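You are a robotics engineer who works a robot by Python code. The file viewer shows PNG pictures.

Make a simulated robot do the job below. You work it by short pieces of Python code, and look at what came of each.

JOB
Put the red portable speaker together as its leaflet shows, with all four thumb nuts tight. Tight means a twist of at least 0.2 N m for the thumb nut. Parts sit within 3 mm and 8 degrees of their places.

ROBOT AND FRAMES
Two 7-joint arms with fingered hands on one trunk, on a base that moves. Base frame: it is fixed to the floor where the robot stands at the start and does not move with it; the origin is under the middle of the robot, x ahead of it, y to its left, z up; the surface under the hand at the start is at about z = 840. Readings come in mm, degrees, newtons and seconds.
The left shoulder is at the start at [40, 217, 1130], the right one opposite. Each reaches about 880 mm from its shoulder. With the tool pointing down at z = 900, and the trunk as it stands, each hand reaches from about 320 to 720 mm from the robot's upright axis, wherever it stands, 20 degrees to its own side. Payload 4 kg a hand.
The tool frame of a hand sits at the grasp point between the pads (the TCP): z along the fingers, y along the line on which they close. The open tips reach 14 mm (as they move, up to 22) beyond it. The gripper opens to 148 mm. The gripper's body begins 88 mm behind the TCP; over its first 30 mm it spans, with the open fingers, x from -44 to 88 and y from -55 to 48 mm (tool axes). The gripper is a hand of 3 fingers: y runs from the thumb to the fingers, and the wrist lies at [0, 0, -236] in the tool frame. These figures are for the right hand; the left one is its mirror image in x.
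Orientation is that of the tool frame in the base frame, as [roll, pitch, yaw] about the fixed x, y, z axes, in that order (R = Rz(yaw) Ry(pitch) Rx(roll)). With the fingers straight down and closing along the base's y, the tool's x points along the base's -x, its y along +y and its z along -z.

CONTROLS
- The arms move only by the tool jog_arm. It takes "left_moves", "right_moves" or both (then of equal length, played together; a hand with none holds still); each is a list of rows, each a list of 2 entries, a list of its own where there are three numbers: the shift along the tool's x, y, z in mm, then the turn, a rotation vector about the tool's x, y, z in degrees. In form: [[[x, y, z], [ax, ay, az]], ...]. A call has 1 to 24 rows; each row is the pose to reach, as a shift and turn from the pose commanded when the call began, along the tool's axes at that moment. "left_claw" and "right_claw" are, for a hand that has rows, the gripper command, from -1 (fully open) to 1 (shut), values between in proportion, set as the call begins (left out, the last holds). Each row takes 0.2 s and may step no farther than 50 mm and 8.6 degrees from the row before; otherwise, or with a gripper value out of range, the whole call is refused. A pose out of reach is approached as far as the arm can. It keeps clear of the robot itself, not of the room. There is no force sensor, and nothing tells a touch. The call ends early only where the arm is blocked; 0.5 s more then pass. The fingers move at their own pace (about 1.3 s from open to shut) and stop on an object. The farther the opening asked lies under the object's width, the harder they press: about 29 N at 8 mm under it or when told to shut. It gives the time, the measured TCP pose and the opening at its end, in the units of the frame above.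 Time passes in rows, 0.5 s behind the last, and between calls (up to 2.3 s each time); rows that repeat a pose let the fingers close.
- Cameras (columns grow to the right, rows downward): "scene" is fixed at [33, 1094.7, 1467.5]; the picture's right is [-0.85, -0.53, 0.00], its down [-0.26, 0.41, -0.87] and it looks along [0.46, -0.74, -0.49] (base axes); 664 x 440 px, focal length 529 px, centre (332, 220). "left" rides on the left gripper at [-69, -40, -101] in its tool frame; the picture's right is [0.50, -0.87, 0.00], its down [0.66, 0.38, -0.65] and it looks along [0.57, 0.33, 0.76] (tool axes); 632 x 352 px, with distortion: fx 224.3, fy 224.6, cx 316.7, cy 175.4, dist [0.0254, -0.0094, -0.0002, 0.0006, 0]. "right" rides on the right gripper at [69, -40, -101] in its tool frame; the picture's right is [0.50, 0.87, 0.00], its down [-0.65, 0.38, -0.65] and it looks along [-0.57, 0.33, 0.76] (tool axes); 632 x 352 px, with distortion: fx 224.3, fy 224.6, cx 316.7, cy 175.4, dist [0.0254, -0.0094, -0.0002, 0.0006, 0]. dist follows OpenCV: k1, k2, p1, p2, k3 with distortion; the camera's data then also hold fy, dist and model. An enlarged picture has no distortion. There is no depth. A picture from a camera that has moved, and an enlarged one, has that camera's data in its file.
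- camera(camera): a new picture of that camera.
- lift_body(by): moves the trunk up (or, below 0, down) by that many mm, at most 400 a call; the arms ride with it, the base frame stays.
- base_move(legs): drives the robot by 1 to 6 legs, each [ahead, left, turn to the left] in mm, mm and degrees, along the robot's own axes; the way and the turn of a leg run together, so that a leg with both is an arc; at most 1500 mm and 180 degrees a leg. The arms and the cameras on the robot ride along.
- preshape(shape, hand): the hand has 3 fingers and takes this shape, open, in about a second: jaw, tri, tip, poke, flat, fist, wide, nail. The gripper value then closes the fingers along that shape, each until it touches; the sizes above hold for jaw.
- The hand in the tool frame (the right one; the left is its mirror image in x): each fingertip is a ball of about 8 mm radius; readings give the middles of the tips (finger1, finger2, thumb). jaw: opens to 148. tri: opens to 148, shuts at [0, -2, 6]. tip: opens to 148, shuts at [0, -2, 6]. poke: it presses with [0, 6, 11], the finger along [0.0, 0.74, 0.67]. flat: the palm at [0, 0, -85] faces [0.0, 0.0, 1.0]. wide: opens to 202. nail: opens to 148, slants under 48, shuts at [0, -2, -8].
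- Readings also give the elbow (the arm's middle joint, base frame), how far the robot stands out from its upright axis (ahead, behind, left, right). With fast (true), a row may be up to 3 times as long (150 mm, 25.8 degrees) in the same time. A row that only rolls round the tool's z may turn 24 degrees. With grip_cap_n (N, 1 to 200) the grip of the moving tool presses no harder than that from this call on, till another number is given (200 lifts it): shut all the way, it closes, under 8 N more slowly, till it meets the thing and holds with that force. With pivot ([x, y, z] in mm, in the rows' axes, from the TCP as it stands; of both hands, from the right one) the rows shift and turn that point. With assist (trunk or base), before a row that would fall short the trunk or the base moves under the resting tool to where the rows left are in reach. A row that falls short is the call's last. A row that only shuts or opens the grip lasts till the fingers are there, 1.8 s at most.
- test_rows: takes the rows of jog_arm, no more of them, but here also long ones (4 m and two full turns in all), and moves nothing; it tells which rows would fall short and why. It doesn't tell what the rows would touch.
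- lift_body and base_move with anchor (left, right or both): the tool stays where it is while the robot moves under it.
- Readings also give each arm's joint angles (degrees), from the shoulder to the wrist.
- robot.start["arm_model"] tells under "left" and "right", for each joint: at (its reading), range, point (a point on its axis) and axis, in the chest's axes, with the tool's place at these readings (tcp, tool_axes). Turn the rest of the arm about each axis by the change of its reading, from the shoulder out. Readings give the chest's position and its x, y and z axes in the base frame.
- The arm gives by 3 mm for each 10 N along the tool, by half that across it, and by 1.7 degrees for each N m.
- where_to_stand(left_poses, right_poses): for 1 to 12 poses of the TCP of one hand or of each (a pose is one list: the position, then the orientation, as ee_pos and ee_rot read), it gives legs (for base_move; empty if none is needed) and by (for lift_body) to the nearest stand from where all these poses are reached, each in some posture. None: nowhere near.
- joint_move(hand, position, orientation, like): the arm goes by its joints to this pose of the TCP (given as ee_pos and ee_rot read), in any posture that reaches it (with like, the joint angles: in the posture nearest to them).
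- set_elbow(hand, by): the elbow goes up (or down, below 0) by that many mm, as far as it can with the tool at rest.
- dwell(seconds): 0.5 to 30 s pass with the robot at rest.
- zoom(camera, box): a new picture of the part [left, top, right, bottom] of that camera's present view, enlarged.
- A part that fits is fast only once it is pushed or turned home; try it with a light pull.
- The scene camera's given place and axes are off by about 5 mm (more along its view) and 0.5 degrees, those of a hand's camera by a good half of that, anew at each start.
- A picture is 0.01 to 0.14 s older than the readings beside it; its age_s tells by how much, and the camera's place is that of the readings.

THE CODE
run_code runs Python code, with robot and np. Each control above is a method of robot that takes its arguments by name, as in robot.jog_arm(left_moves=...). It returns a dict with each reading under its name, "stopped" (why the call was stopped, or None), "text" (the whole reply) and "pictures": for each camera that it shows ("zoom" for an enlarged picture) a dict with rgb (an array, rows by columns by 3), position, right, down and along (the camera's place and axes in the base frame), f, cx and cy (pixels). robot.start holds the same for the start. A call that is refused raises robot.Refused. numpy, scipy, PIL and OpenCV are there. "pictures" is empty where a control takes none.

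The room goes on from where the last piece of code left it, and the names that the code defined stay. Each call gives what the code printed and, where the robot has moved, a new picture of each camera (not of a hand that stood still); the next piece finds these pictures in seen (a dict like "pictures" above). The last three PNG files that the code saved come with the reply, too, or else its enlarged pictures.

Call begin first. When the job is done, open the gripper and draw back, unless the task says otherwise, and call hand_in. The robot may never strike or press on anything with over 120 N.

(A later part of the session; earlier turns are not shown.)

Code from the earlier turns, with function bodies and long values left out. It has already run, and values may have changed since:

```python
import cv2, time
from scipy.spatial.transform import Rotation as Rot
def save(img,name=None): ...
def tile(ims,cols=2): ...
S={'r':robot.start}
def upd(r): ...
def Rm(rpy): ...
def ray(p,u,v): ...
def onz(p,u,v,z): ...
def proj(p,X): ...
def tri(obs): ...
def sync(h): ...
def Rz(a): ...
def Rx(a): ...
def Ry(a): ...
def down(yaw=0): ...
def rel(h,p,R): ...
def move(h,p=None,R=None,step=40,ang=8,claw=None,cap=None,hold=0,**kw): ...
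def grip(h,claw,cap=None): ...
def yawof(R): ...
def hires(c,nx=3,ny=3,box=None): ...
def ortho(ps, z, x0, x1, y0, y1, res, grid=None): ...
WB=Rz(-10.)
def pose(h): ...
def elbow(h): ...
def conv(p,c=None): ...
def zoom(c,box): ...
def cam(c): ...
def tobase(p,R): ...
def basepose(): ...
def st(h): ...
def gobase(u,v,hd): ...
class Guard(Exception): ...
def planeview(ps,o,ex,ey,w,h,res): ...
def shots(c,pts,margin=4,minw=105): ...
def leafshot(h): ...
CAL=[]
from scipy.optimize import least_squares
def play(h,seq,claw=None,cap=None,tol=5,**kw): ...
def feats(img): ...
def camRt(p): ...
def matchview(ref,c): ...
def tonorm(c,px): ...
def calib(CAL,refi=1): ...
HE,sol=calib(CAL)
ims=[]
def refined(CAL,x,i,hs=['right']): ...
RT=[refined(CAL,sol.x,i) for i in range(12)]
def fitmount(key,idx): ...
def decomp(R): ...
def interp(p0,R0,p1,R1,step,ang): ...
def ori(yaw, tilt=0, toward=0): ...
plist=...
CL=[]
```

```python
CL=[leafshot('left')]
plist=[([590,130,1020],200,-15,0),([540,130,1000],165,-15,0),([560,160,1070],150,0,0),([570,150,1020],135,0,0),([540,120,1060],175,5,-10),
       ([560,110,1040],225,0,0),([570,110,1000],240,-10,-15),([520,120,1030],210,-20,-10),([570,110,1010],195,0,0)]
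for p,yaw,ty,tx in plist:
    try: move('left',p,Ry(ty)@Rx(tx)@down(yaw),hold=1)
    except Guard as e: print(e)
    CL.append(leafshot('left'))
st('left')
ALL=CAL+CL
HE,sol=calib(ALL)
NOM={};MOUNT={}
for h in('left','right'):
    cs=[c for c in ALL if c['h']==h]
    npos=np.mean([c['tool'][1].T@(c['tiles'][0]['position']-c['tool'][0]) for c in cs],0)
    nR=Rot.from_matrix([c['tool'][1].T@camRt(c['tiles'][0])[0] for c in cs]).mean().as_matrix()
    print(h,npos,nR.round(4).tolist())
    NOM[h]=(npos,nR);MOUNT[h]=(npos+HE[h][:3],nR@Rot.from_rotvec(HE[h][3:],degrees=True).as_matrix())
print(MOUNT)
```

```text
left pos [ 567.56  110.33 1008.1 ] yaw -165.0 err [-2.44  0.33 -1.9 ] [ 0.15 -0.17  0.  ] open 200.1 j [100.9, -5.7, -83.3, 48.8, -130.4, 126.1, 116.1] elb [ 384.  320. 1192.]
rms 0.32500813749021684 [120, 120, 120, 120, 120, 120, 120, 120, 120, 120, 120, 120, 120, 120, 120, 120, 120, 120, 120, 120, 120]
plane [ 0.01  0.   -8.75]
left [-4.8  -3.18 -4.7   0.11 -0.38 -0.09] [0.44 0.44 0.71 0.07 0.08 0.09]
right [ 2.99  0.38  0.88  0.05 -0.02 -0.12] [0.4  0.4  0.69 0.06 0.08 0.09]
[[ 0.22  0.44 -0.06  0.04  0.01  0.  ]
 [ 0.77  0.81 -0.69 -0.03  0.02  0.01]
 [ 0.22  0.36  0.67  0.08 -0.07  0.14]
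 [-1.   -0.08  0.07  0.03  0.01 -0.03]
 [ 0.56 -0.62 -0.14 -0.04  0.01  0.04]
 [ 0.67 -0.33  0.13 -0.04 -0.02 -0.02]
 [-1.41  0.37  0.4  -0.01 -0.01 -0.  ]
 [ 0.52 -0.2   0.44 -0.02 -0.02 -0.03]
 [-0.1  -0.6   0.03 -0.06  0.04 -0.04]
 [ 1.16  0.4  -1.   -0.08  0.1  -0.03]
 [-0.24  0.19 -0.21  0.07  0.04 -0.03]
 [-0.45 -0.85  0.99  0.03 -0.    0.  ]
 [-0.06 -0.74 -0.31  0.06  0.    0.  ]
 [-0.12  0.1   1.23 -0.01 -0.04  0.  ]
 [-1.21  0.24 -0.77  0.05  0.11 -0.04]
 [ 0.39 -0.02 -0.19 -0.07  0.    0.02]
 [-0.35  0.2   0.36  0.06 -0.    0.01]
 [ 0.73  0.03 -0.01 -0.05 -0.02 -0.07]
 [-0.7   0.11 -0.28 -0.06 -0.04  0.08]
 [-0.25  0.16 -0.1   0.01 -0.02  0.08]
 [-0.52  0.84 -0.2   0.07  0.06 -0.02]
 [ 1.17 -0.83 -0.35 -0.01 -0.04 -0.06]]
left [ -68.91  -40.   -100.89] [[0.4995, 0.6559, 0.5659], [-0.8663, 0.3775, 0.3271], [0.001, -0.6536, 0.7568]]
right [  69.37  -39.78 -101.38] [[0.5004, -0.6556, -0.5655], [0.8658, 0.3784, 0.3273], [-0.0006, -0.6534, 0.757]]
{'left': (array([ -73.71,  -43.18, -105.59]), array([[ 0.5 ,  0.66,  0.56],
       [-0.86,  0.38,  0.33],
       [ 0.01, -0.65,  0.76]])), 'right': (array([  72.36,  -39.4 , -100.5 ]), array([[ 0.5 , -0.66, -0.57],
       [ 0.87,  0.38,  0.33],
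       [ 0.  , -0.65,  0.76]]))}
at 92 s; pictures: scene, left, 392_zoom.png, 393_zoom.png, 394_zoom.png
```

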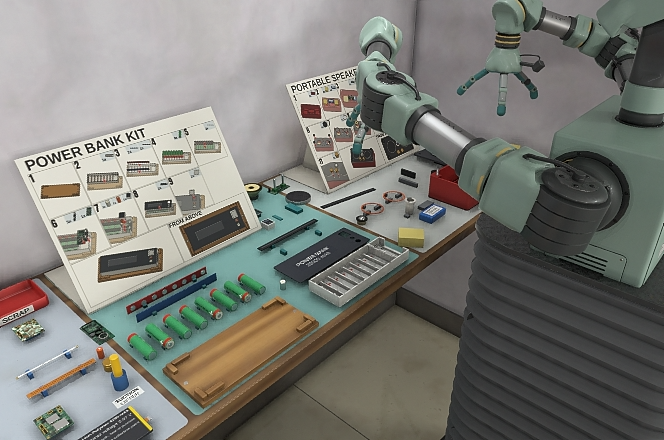

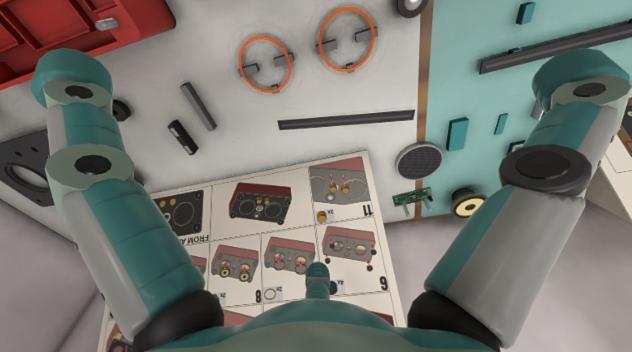

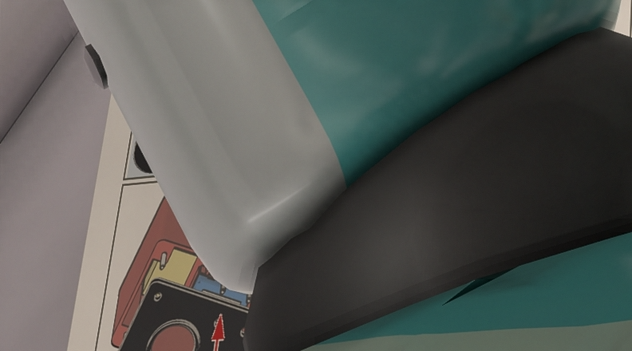

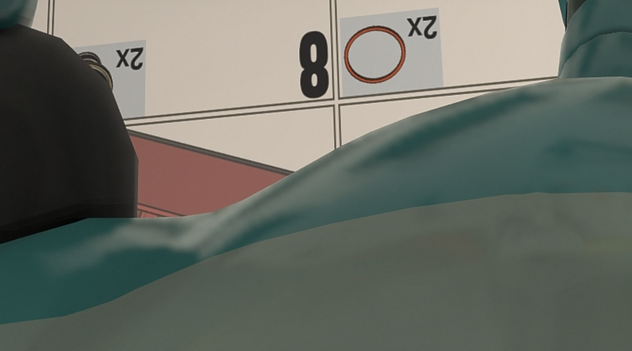

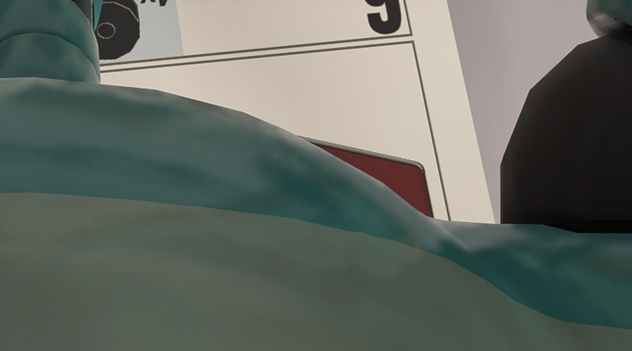

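```python
def conv(p,c=None):
    q=dict(p)
    for k in('position','right','down','along'): q[k]=WB.T@np.array(p[k],float)
    q['cam']=c
    if c in('left','right'):
        R,t=camRt(q);R=Rot.from_matrix(R).as_matrix();R1=R@NOM[c][1].T;p2,R2=pose(c)
        Rt=Rot.from_matrix([R1,R2]).mean().as_matrix();pt=(t-Rt@NOM[c][0]+p2)/2
        q['tool']=(pt,Rt);Rc=Rt@MOUNT[c][1]
        q['position']=pt+Rt@MOUNT[c][0];q['right'],q['down'],q['along']=Rc.T
    return q
def camto(h,cpos,R,**kw): move(h,np.array(cpos)-R@MOUNT[h][0],R,**kw)
def grab(c,x0,x1,y0,y1,z0,z1=None,n=None):
    z1=z0 if z1 is None else z1
    p,(l,t,r,b)=shots(c,[[x,y,z] for x in(x0,x1) for y in(y0,y1) for z in (z0,z1)],margin=2)
    W,H=(664,440) if c=='scene' else (632,352)
    tw=n or 130;th=tw*H/W
    nx=int(np.ceil((r-l)/tw));ny=int(np.ceil((b-t)/th))
    cx,cy=(l+r)/2,(t+b)/2;w=min(nx*tw,W);hh=min(ny*th,H)
    l=np.clip(cx-w/2,0,W-w);t=np.clip(cy-hh/2,0,H-hh)
    return hires(c,nx,ny,box=(l,t,l+w,t+hh))
def tri2(obs):
    A=np.zeros((3,3));b=np.zeros(3);rs=[]
    for o,X in obs:
        if isinstance(o,list): o=o[0]['position']
        d=np.array(X,float)-o;d/=np.linalg.norm(d);M=np.eye(3)-np.outer(d,d);A+=M;b+=M@o;rs.append((o,M))
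    X=np.linalg.solve(A,b)
    return X.round(2),[round(float(np.linalg.norm(M@(X-o))),2) for o,M in rs]
def atz(ps,X,z):
    o=ps[0]['position'];d=np.array(X,float)-o;return o+d*(z-o[2])/d[2]
LA=grab('left',700,900,150,380,840,890)
move('left',[500,330,1100],down(200))
camto('right',[432,-135,1120],ori(-30,20,180));st('right')
H1=grab('right',360,510,-255,-15,840,925)
print(H1[0]['position'])
save(ortho(H1,845,350,520,-270,0,0.18,10))
save(ortho(H1,905,350,520,-270,0,0.18,10))
```

```text
right pos [ 473.64 -135.    996.3 ] yaw -31.7 err [-1.39  2.06 -1.09] [-0.03  0.1  -0.11] open 201.4 j [107.0, 42.8, -100.5, 79.7, -120.4, 140.8, 104.1] elb [ 307. -275. 1197.]
[ 430.64 -133.22 1118.45]
at 97 s; pictures: scene, right, left, im0014.png, im0015.png
```

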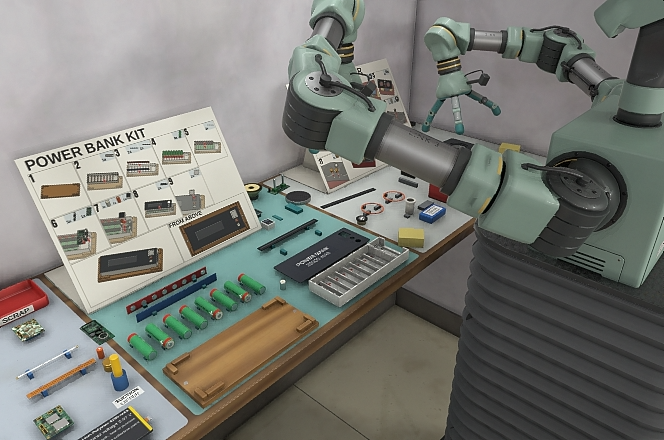

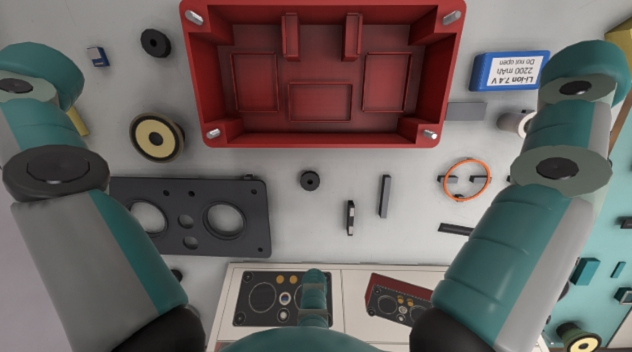

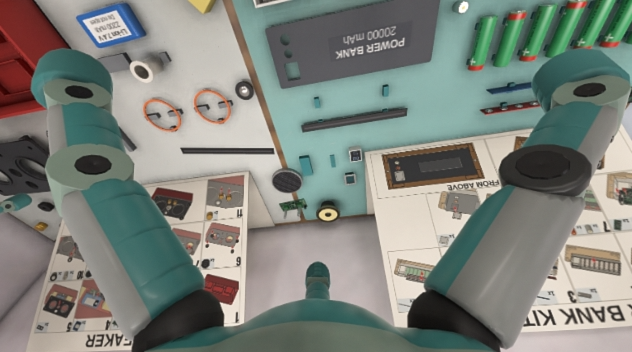

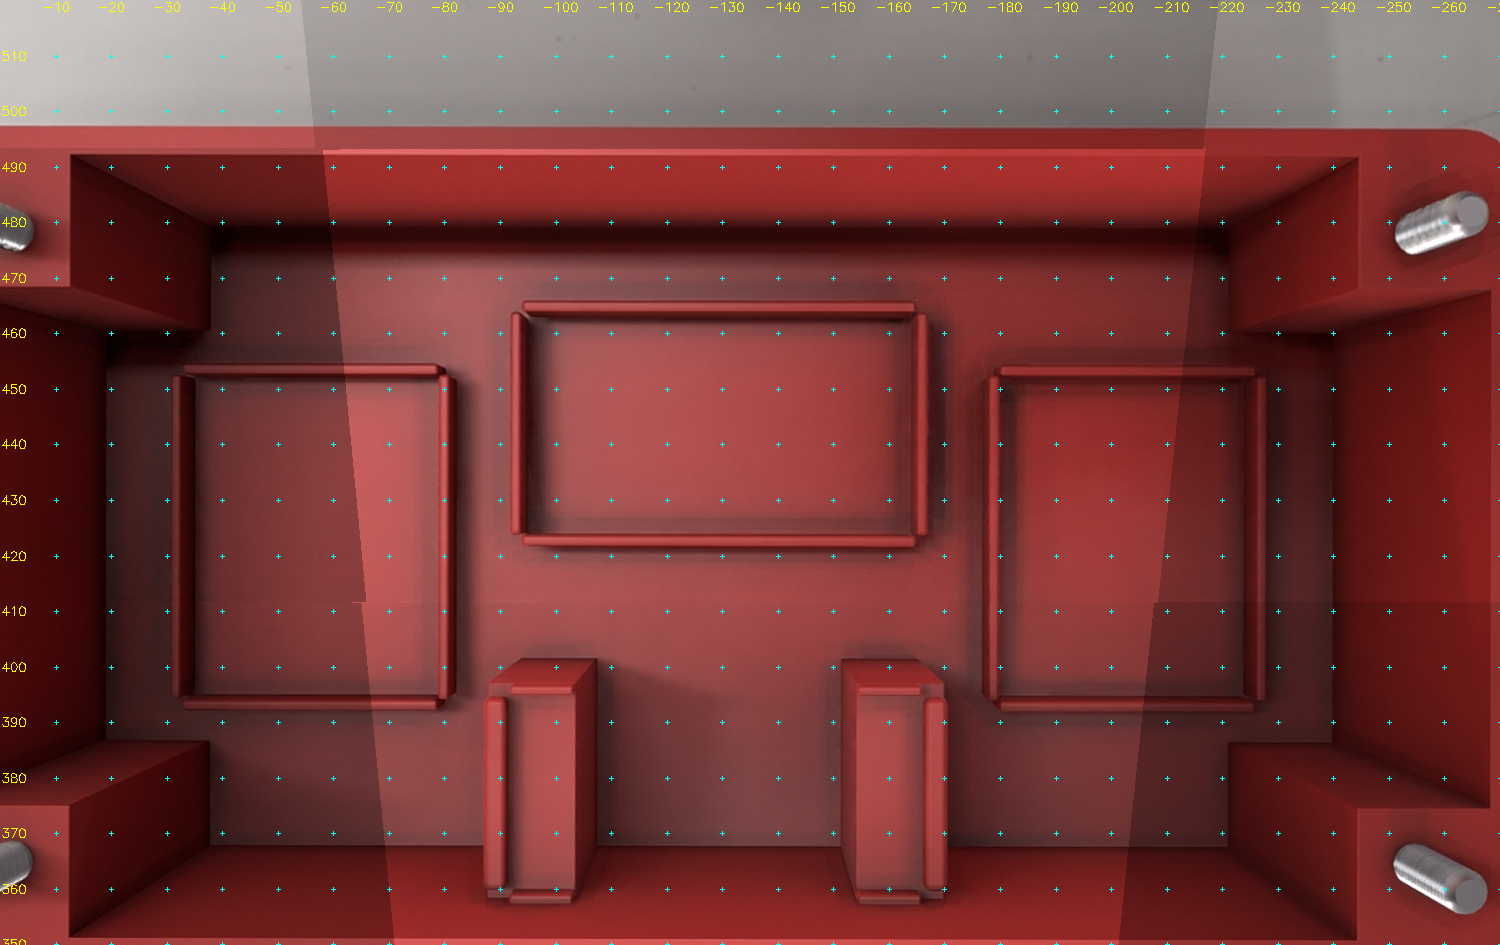

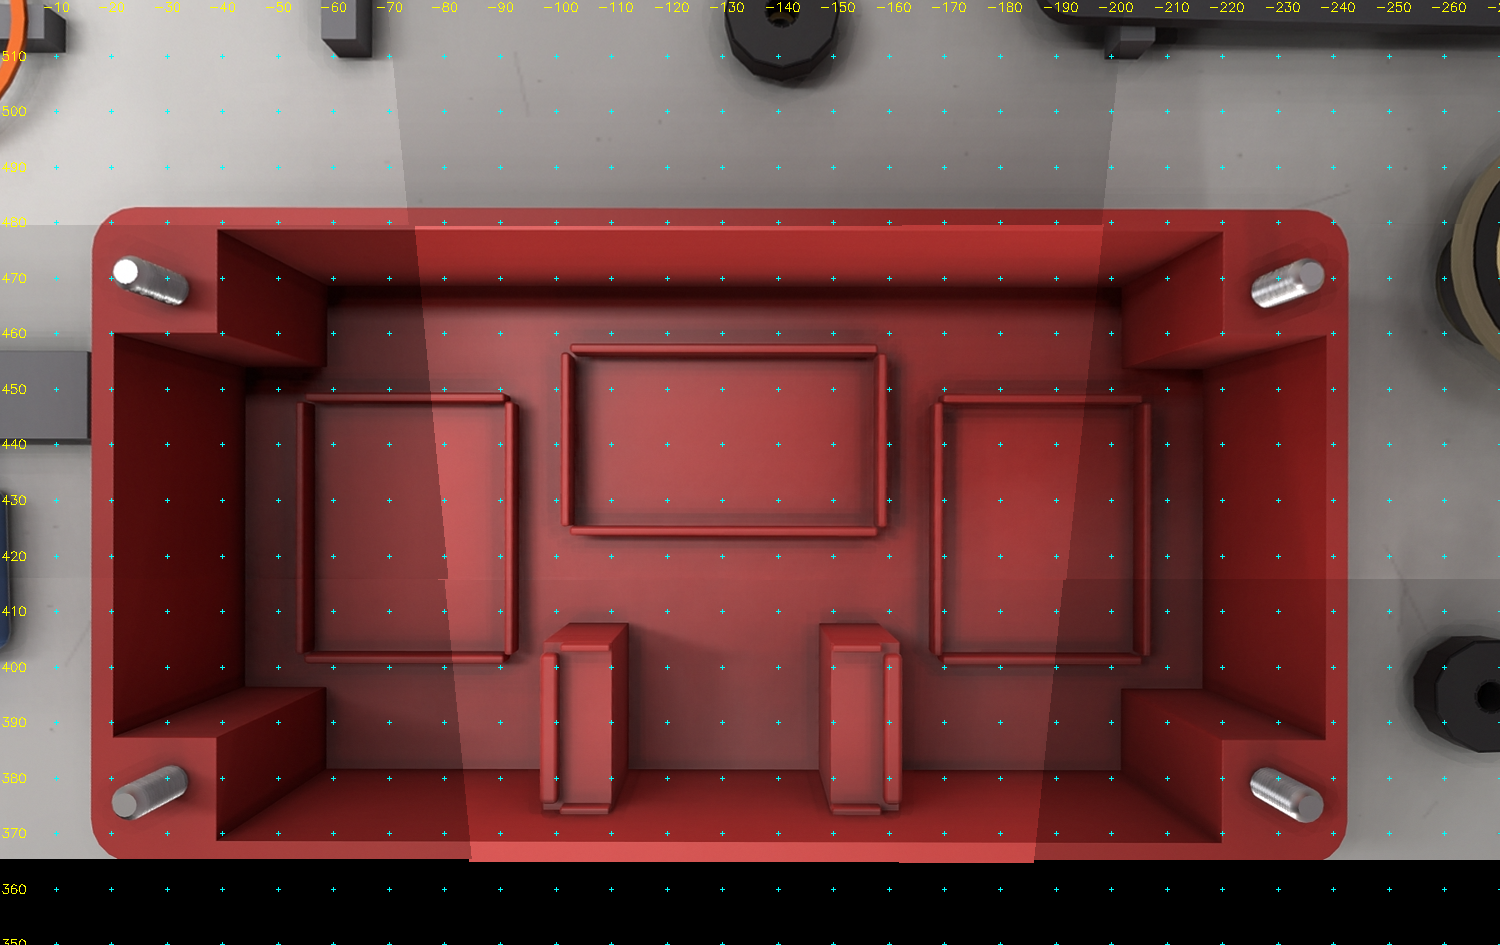

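```python
camto('right',[570,-130,1100],ori(150,0,0));st('right')
H2=grab('right',360,490,-250,-10,840,925)
print(H2[0]['position'])
save(ortho(H2,845,350,520,-270,0,0.18,10))
save(ortho(H2,905,350,520,-270,0,0.18,10))
```

```text
right pos [ 486.82 -127.4   999.1 ] yaw 150.0 err [-0.82  0.54 -0.4 ] [ 0.36  0.02 -0.  ] open 201.4 j [116.0, 49.4, -107.3, 97.3, -108.7, 110.2, -50.0] elb [ 269. -304. 1225.]
[ 568.61 -130.34 1100.15]
at 103 s; pictures: scene, right, im0016.png, im0017.png
```

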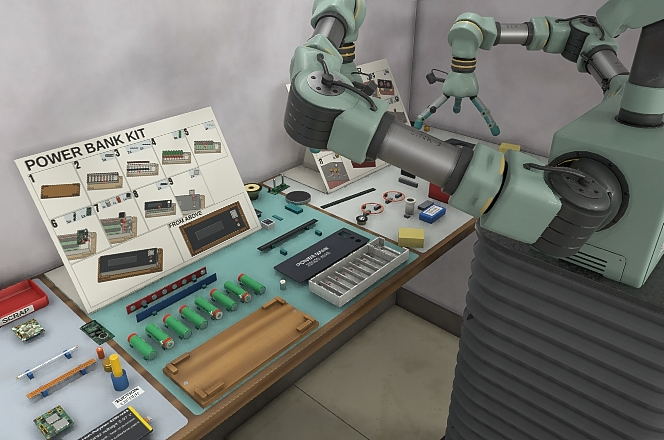

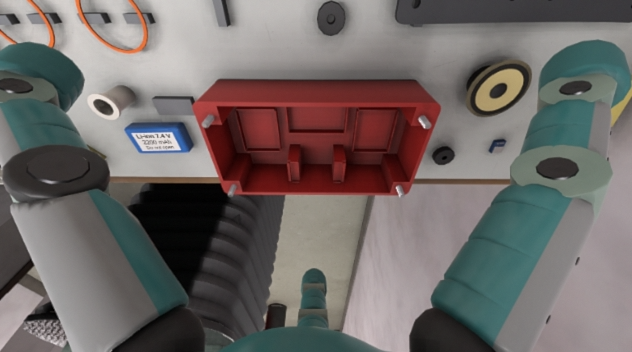

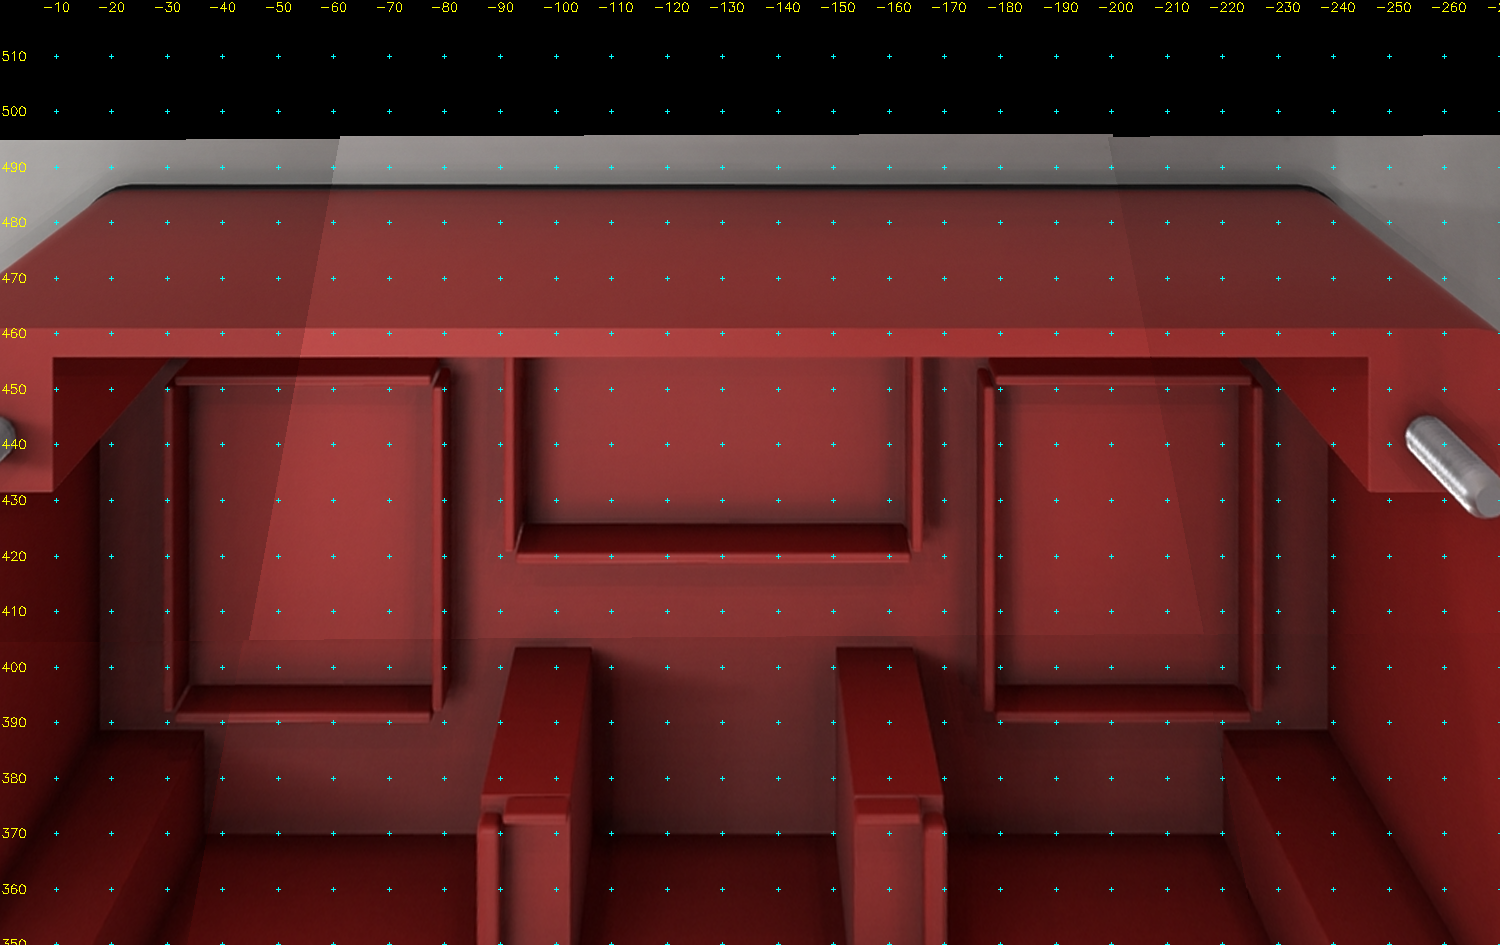

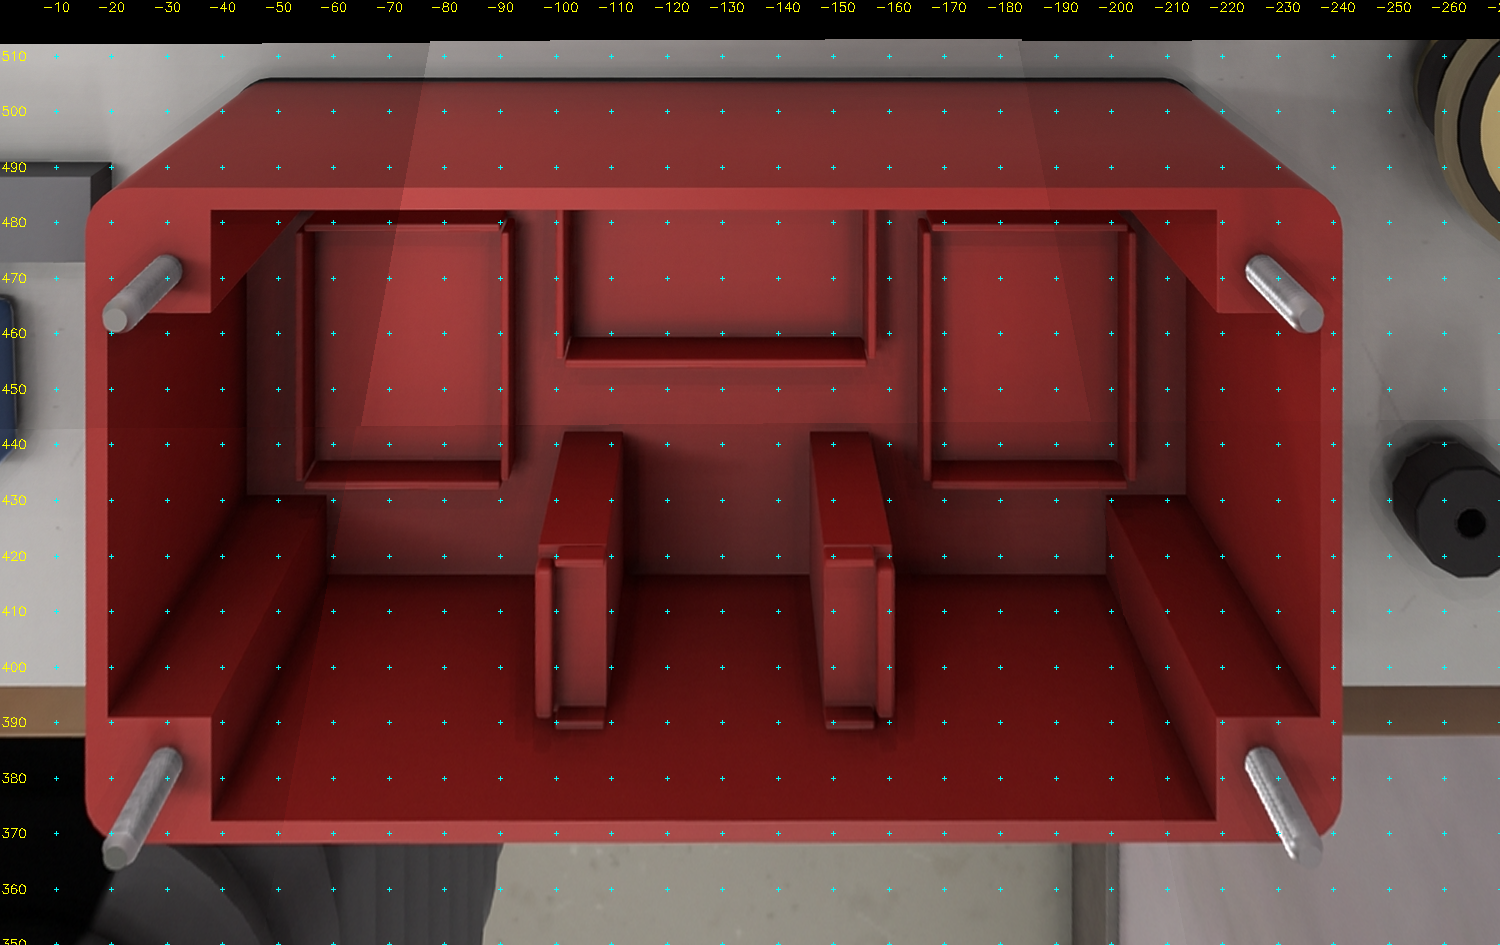

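```python
def px(c,r,z,x1=520,y1=0,res=0.18): return np.array([x1-res*r,y1-res*c,z])
for n,a,b,z in [('postLF',(216,737),(211,717),905),('postRF',(1222,740),(1216,717),905),('postLB',(217,333),(211,313),905),('postRB',(1223,336),(1217,313),905),
   ('sLB',(125,271),(115,320),905),('sRB',(1311,274),(1310,318),905),('sLF',(124,803),(115,857),905),('sRF',(1310,807),(1308,852),905),
   ('floorLF',(210,741),(204,731),845),('floorRF',(1228,743),(1223,731),845),('ledgeL',(611,645),(609,545),905),('ledgeLbase',(597,659),(592,648),845),
   ('lipback',(585,647),(582,563),905),('lipfront',(585,811),(580,727),905),('batlip',(718,541),(713,559),845),('foamlip',(310,704),(303,718),845)]:
    print(n,tri2([(H1,px(*a,z)),(H2,px(*b,z))]))
camto('right',[400,110,1090],ori(-30,20,180));st('right')
F1=grab('right',350,480,10,260,840,870)
save(ortho(F1,860,340,560,0,260,0.2,10))
camto('right',[540,100,1090],ori(150,0,0));st('right')
F2=grab('right',350,480,10,260,840,870)
save(ortho(F2,860,340,560,0,260,0.2,10))
```

```text
postLF (array([386.24, -35.99, 899.66]), [0.49, 0.49])
postRF (array([ 385.63, -221.88,  899.28]), [0.37, 0.37])
postLB (array([460.86, -36.06, 899.61]), [0.57, 0.57])
postRB (array([ 460.31, -222.25,  898.86]), [0.36, 0.36])
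sLB (array([469.03, -28.07, 916.96]), [0.57, 0.57])
sRB (array([ 468.59, -230.35,  915.86]), [0.37, 0.37])
sLF (array([378.57, -28.08, 917.14]), [0.49, 0.49])
sRF (array([ 377.56, -230.17,  915.71]), [0.44, 0.44])
floorLF (array([386.04, -36.  , 841.48]), [0.54, 0.54])
floorRF (array([ 385.63, -221.89,  841.13]), [0.37, 0.37])
ledgeL (array([ 400.3 , -106.71,  876.24]), [0.14, 0.14])
ledgeLbase (array([ 400.98, -106.66,  841.28]), [0.45, 0.45])
lipback (array([ 400.54, -101.94,  881.38]), [0.27, 0.27])
lipfront (array([ 367.85, -101.79,  881.79]), [0.47, 0.47])
batlip (array([ 422.78, -128.85,  850.8 ]), [0.47, 0.47])
foamlip (array([393.86, -56.42, 849.32]), [0.58, 0.58])
right pos [443.27 109.23 969.  ] yaw -31.7 err [0.24 1.29 1.61] [ 0.04  0.41 -0.08] open 201.4 j [96.1, 18.2, -86.2, 84.7, -112.8, 130.3, 143.1] elb [ 384. -135. 1160.]
right pos [457.37 102.99 989.9 ] yaw 150.0 err [-0.27  0.92  0.4 ] [-0.07  0.27  0.  ] open 201.4 j [109.4, 22.6, -96.8, 100.4, -106.0, 106.3, -17.4] elb [ 358. -160. 1234.]
at 115 s; pictures: scene, right, im0018.png, im0019.png
```

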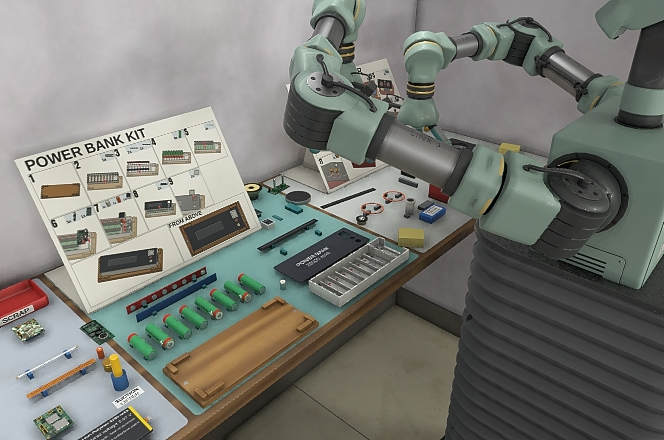

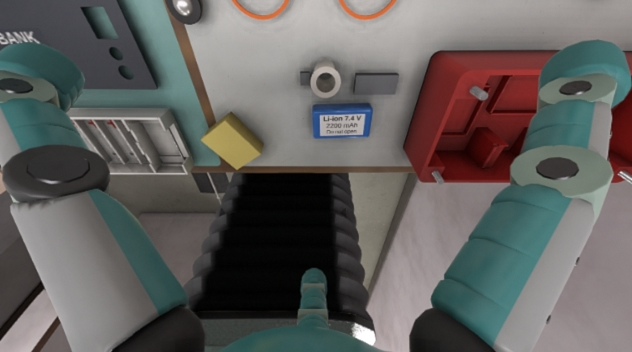

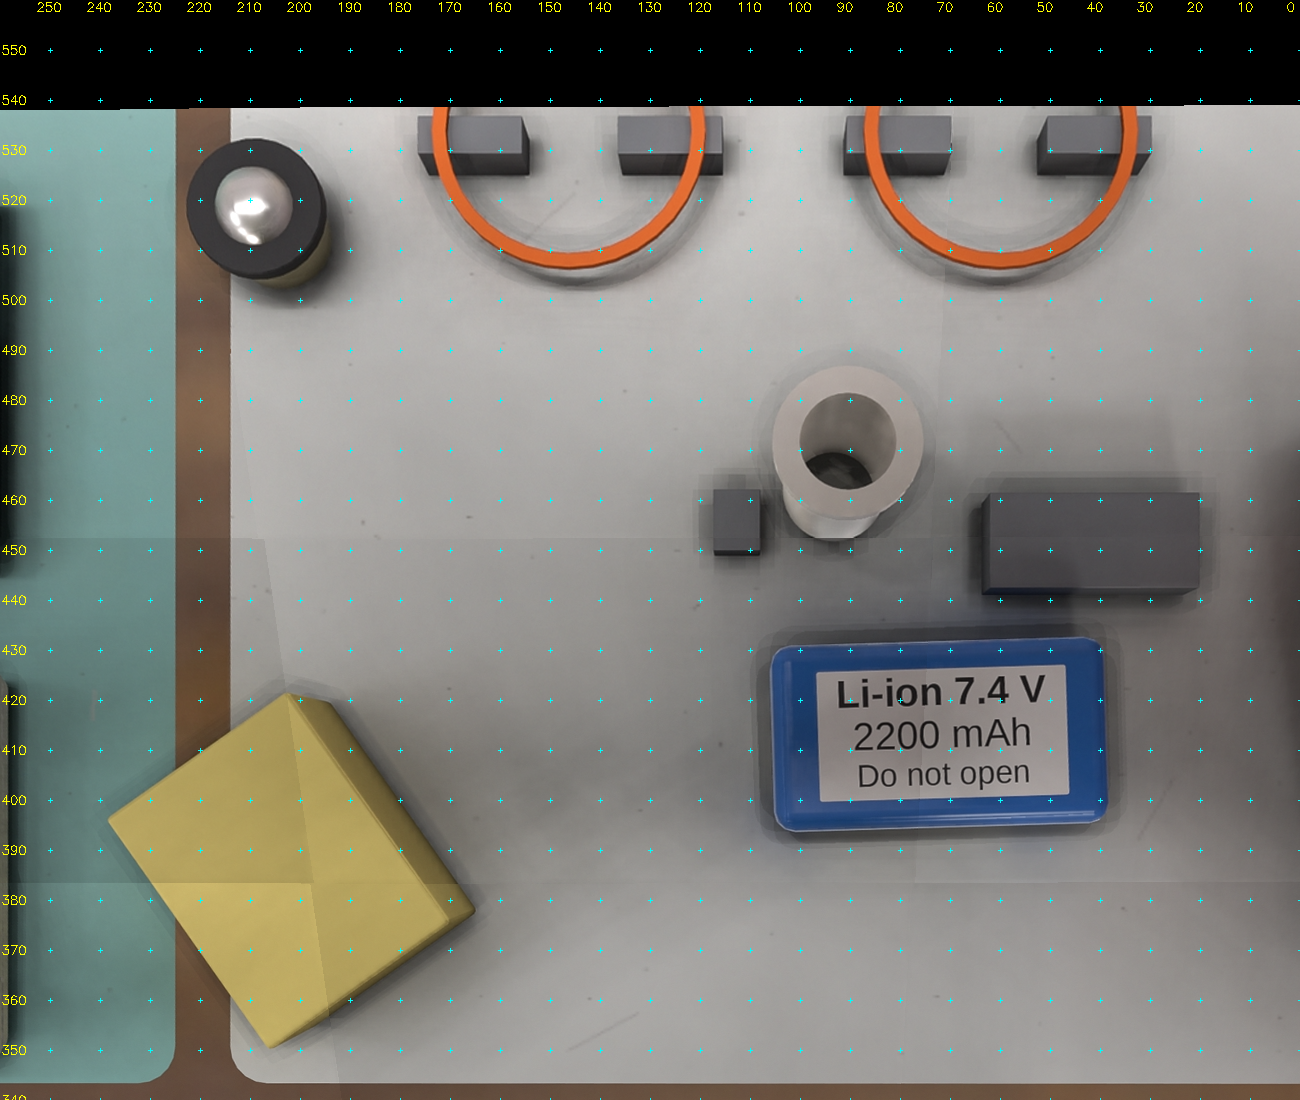

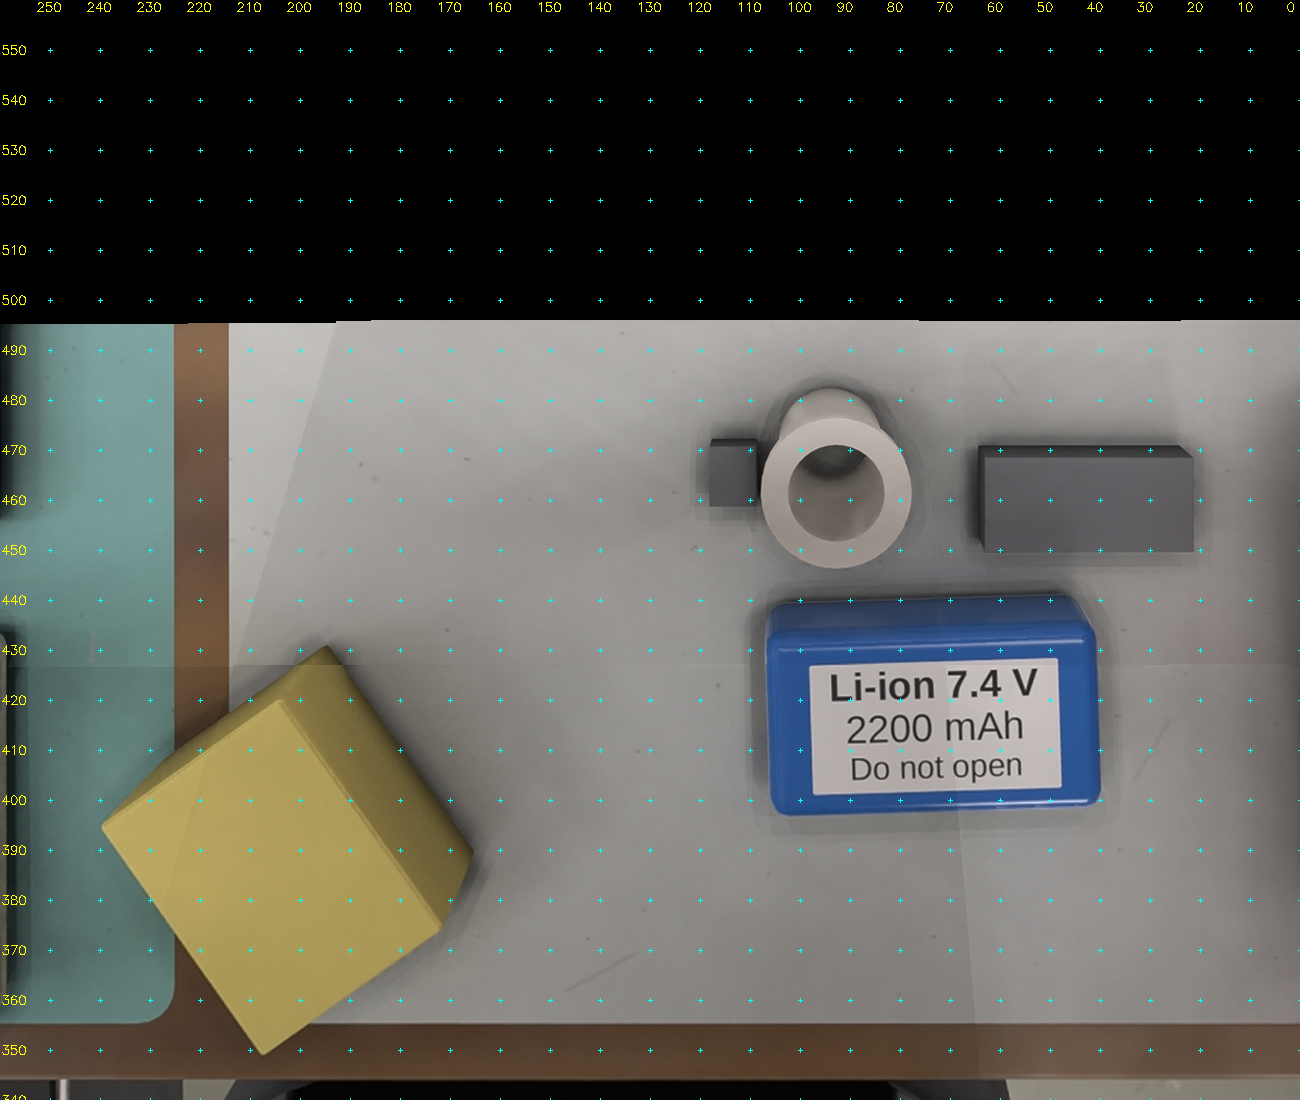

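```python
MOUNT['right']=(np.array([72.8,-39.0,-100.5]),MOUNT['right'][1])
q=lambda c,r: px(c,r,860,560,260,0.2)
for n,a,b in [('foamL',(107,820),(101,827)),('foamT',(289,692),(281,698)),('foamB',(270,1049),(263,1055)),('foamR',(449,921),(442,928)),('foamRbase',(475,911),(474,853)),
  ('labTL',(816,672),(809,666)),('labTR',(1066,665),(1058,658)),('labBL',(820,801),(813,795)),('labBR',(1069,794),(1062,787)),('tube',(848,441),(836,493)),('speck',(721,744),(718,686)),('speck2',(498,517),(497,458)),('blk',(1199,493),(1194,458))]:
    print(n,tri2([(F1,q(*a)),(F2,q(*b))]))
# finger geometry, seen by the left camera
upd(robot.preshape(shape='jaw',hand='right'))
move('right',[480,-20,1020],down(0),claw=0.4)
upd(robot.preshape(shape='wide',hand='left'))
camto('left',[480,290,1080],ori(120,35,-90));st('left')
p=cam('left');uv=proj(p,pose('right')[0]);print(uv,p['position'],p['along'])
```

```text
foamL (array([396.07, 237.95, 862.17]), [0.47, 0.47])
foamT (array([421.5 , 202.17, 861.97]), [0.69, 0.69])
foamB (array([350.58, 205.94, 861.75]), [0.6, 0.6])
foamR (array([376.08, 170.27, 862.26]), [0.62, 0.62])
foamRbase (array([375.75, 170.43, 839.01]), [0.55, 0.55])
labTL (array([425.85,  97.43, 858.21]), [0.74, 0.74])
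labTR (array([427.27,  47.09, 857.99]), [0.82, 0.82])
labBL (array([399.85,  96.63, 858.24]), [0.74, 0.74])
labBR (array([401.26,  46.4 , 858.03]), [0.72, 0.72])
tube (array([466.84,  92.65, 876.29]), [0.78, 0.78])
speck (array([412.21, 116.97, 839.19]), [0.76, 0.76])
speck2 (array([461.82, 165.49, 838.68]), [0.55, 0.55])
blk (array([464.55,  16.22, 847.93]), [0.72, 0.72])
left pos [ 476.85  160.64 1040.3 ] yaw 125.2 err [-2.61  1.19 -2.2 ] [0.2  0.04 0.07] open 200.1 j [85.6, 25.9, -60.5, 100.0, -111.2, 101.2, 73.6] elb [ 371.  520. 1108.]
[[321.04 190.94]] [ 476.15  290.71 1078.84] [-0.01 -0.97 -0.25]
at 125 s; pictures: scene, right, left
```

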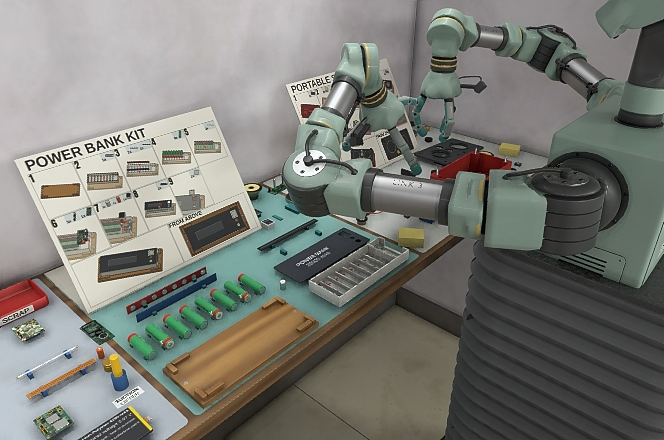

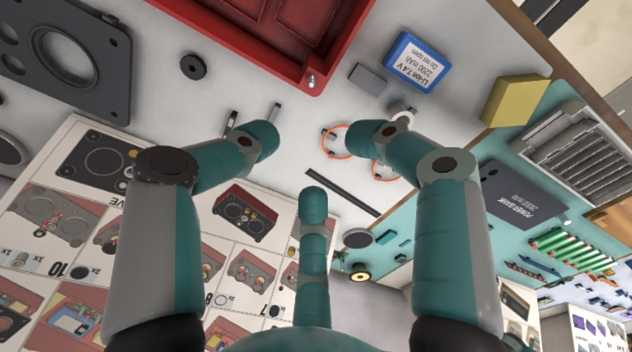

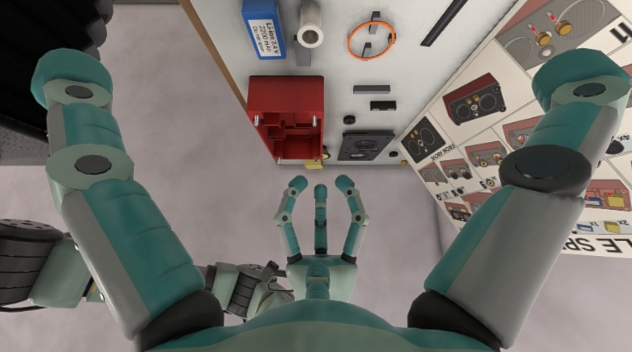

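```python
def sideview(c,o,ex,a0,a1,z0,z1,res,grid=10,n=None,ps=None):
    # vertical plane through o (u,v), horizontal axis ex; labels: offset along ex, and z
    ex=np.array([ex[0],ex[1],0.]);o=np.array([o[0],o[1],0.])
    if ps is None:
        cs=[o+a*ex+[0,0,z] for a in(a0,a1) for z in(z0,z1)]
        cs=np.array(cs);ps=grab(c,cs[:,0].min(),cs[:,0].max(),cs[:,1].min(),cs[:,1].max(),z0,z1,n=n or 105)
    im=planeview(ps,o+a0*ex+[0,0,z1],ex,[0,0,-1],a1-a0,z1-z0,res)
    if grid:
        for gz in np.arange(np.ceil(z0/grid)*grid,z1,grid):
            v=int(round((z1-gz)/res));cv2.putText(im,'%d'%gz,(1,v+4),0,0.36,(255,255,0),1)
            for ga in np.arange(np.ceil(a0/grid)*grid,a1,grid): cv2.drawMarker(im,(int(round((ga-a0)/res)),v),(0,255,255),cv2.MARKER_CROSS,4,1)
        for ga in np.arange(np.ceil(a0/grid)*grid,a1,grid): cv2.putText(im,'%d'%ga,(int(round((ga-a0)/res))-10,11),0,0.36,(255,255,0),1)
    return im
def cl(w): return 1-w/74.
move('right',[476,-20,1050],down(90))
ims=[]
for shp,ws in(('jaw',(70,44,22,0)),('nail',(44,22,10,0))):
    upd(robot.preshape(shape=shp,hand='right'))
    for w in ws:
        grip('right',cl(w));p=pose('right')[0]
        ims.append(sideview('left',p,(1,0),-25,75,1028,1150,0.25));print(shp,w,p,S['r']['right_opening'],S['r']['right_fingertips'][2])
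save(tile(ims,4))
```

```text
jaw 70 [ 477.28  -19.72 1050.5 ] 70.7 [0.3, -42.5, 6.1]
jaw 44 [ 476.11  -18.3  1050.6 ] 44.3 [-0.5, -30.1, 4.8]
jaw 22 [ 476.13  -18.4  1050.6 ] 20.8 [0.6, -14.7, 4.3]
jaw 0 [ 476.13  -18.4  1050.6 ] 0.3 [0.3, -4.7, 5.2]
nail 44 [ 476.13  -18.4  1050.6 ] 42.3 [0.2, -29.6, -7.2]
nail 22 [ 476.13  -18.4  1050.6 ] 21.2 [0.5, -18.4, -7.4]
nail 10 [ 476.13  -18.4  1050.6 ] 9.7 [-0.1, -13.2, -7.4]
nail 0 [ 476.13  -18.4  1050.6 ] 0.0 [0.2, -5.8, -9.3]
at 142 s; pictures: scene, right, im0020.png
```

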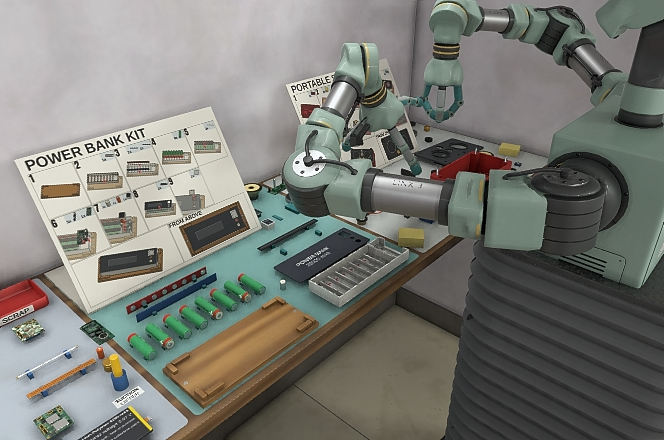

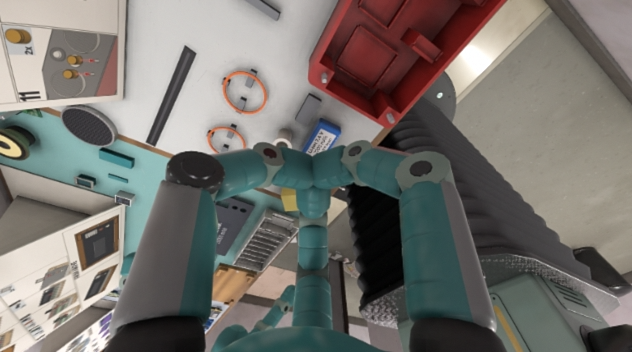

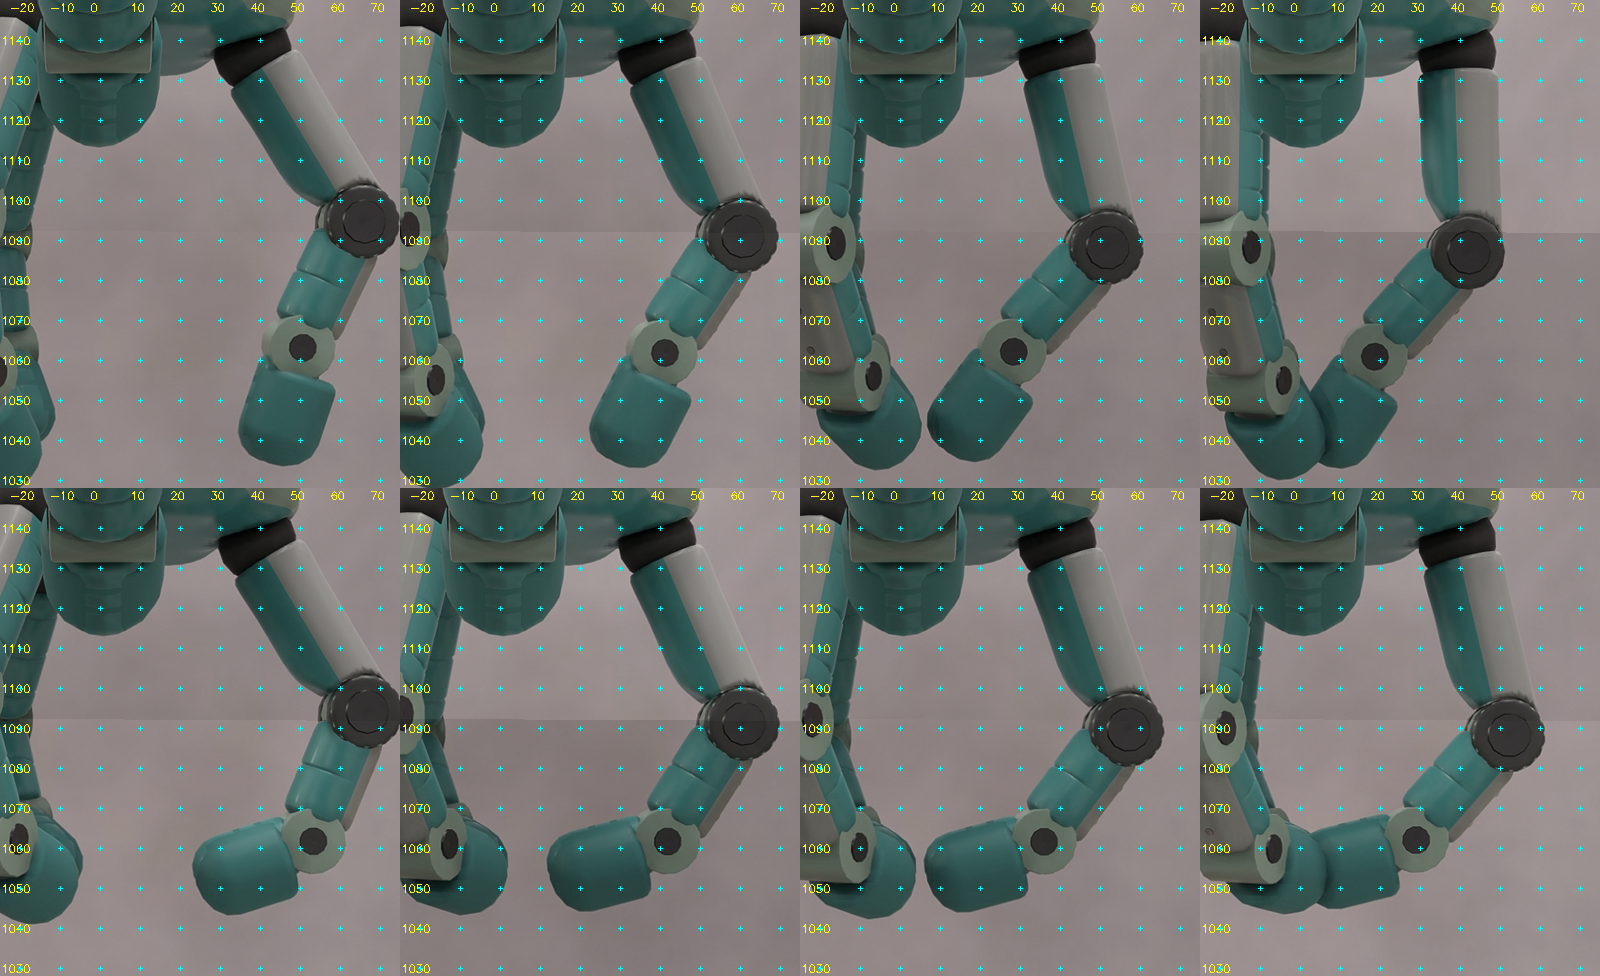

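```python
ims=[]
for shp,cs in(('flat',(-1,-0.7,-0.4,0,0.5,1)),('tri',(0.4,)),('tip',(0.4,)),('wide',(0.4,0.55)),('poke',(-1,)),('fist',(-1,))):
    upd(robot.preshape(shape=shp,hand='right'))
    for c in cs:
        grip('right',c);p=pose('right')[0]
        im=sideview('left',p,(1,0),-45,75,1018,1150,0.3);cv2.putText(im,f'{shp} {c}',(40,40),0,0.7,(255,255,255),2)
        ims.append(im);print(shp,c,S['r']['right_opening'],S['r']['right_fingertips'])
save(tile(ims,4))
```

```text
flat -1 0.0 [[14.2, 12.2, 15.5], [-15.3, 7.7, 14.9], [-0.3, 33.1, -9.9]]
flat -0.7 0.0 [[14.2, 12.2, 15.5], [-15.3, 7.7, 14.9], [0.7, 33.3, -10.9]]
flat -0.4 0.0 [[14.2, 12.2, 15.5], [-15.3, 7.7, 14.9], [0.7, 33.3, -10.9]]
flat 0 0.0 [[14.2, 12.2, 15.5], [-15.3, 7.7, 14.9], [0.7, 33.3, -10.9]]
flat 0.5 0.0 [[14.2, 12.2, 15.5], [-15.3, 7.7, 14.9], [0.7, 33.3, -10.9]]
flat 1 0.0 [[14.2, 12.2, 15.5], [-15.3, 7.7, 14.9], [0.7, 33.3, -10.9]]
tri 0.4 43.8 [[25.7, 15.0, 6.7], [-26.6, 15.5, 5.9], [0.2, -30.6, 5.3]]
tip 0.4 44.5 [[26.4, 15.0, 5.2], [-25.8, 15.5, 6.2], [0.6, -29.2, 6.8]]
wide 0.4 59.9 [[31.6, 18.7, 5.8], [-32.3, 19.6, 6.2], [-0.4, -38.0, 5.6]]
wide 0.55 39.4 [[16.9, 10.1, 2.8], [-17.4, 9.7, 2.7], [-0.2, -23.2, 4.1]]
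poke -1 0.0 [[16.8, 10.0, -32.3], [-16.3, 9.5, -32.7], [0.0, 0.2, 5.2]]
fist -1 0.0 [[-15.5, -9.7, -18.6], [14.8, -20.1, -41.8], [0.0, 36.0, -39.6]]
at 181 s; pictures: scene, im0021.png
```

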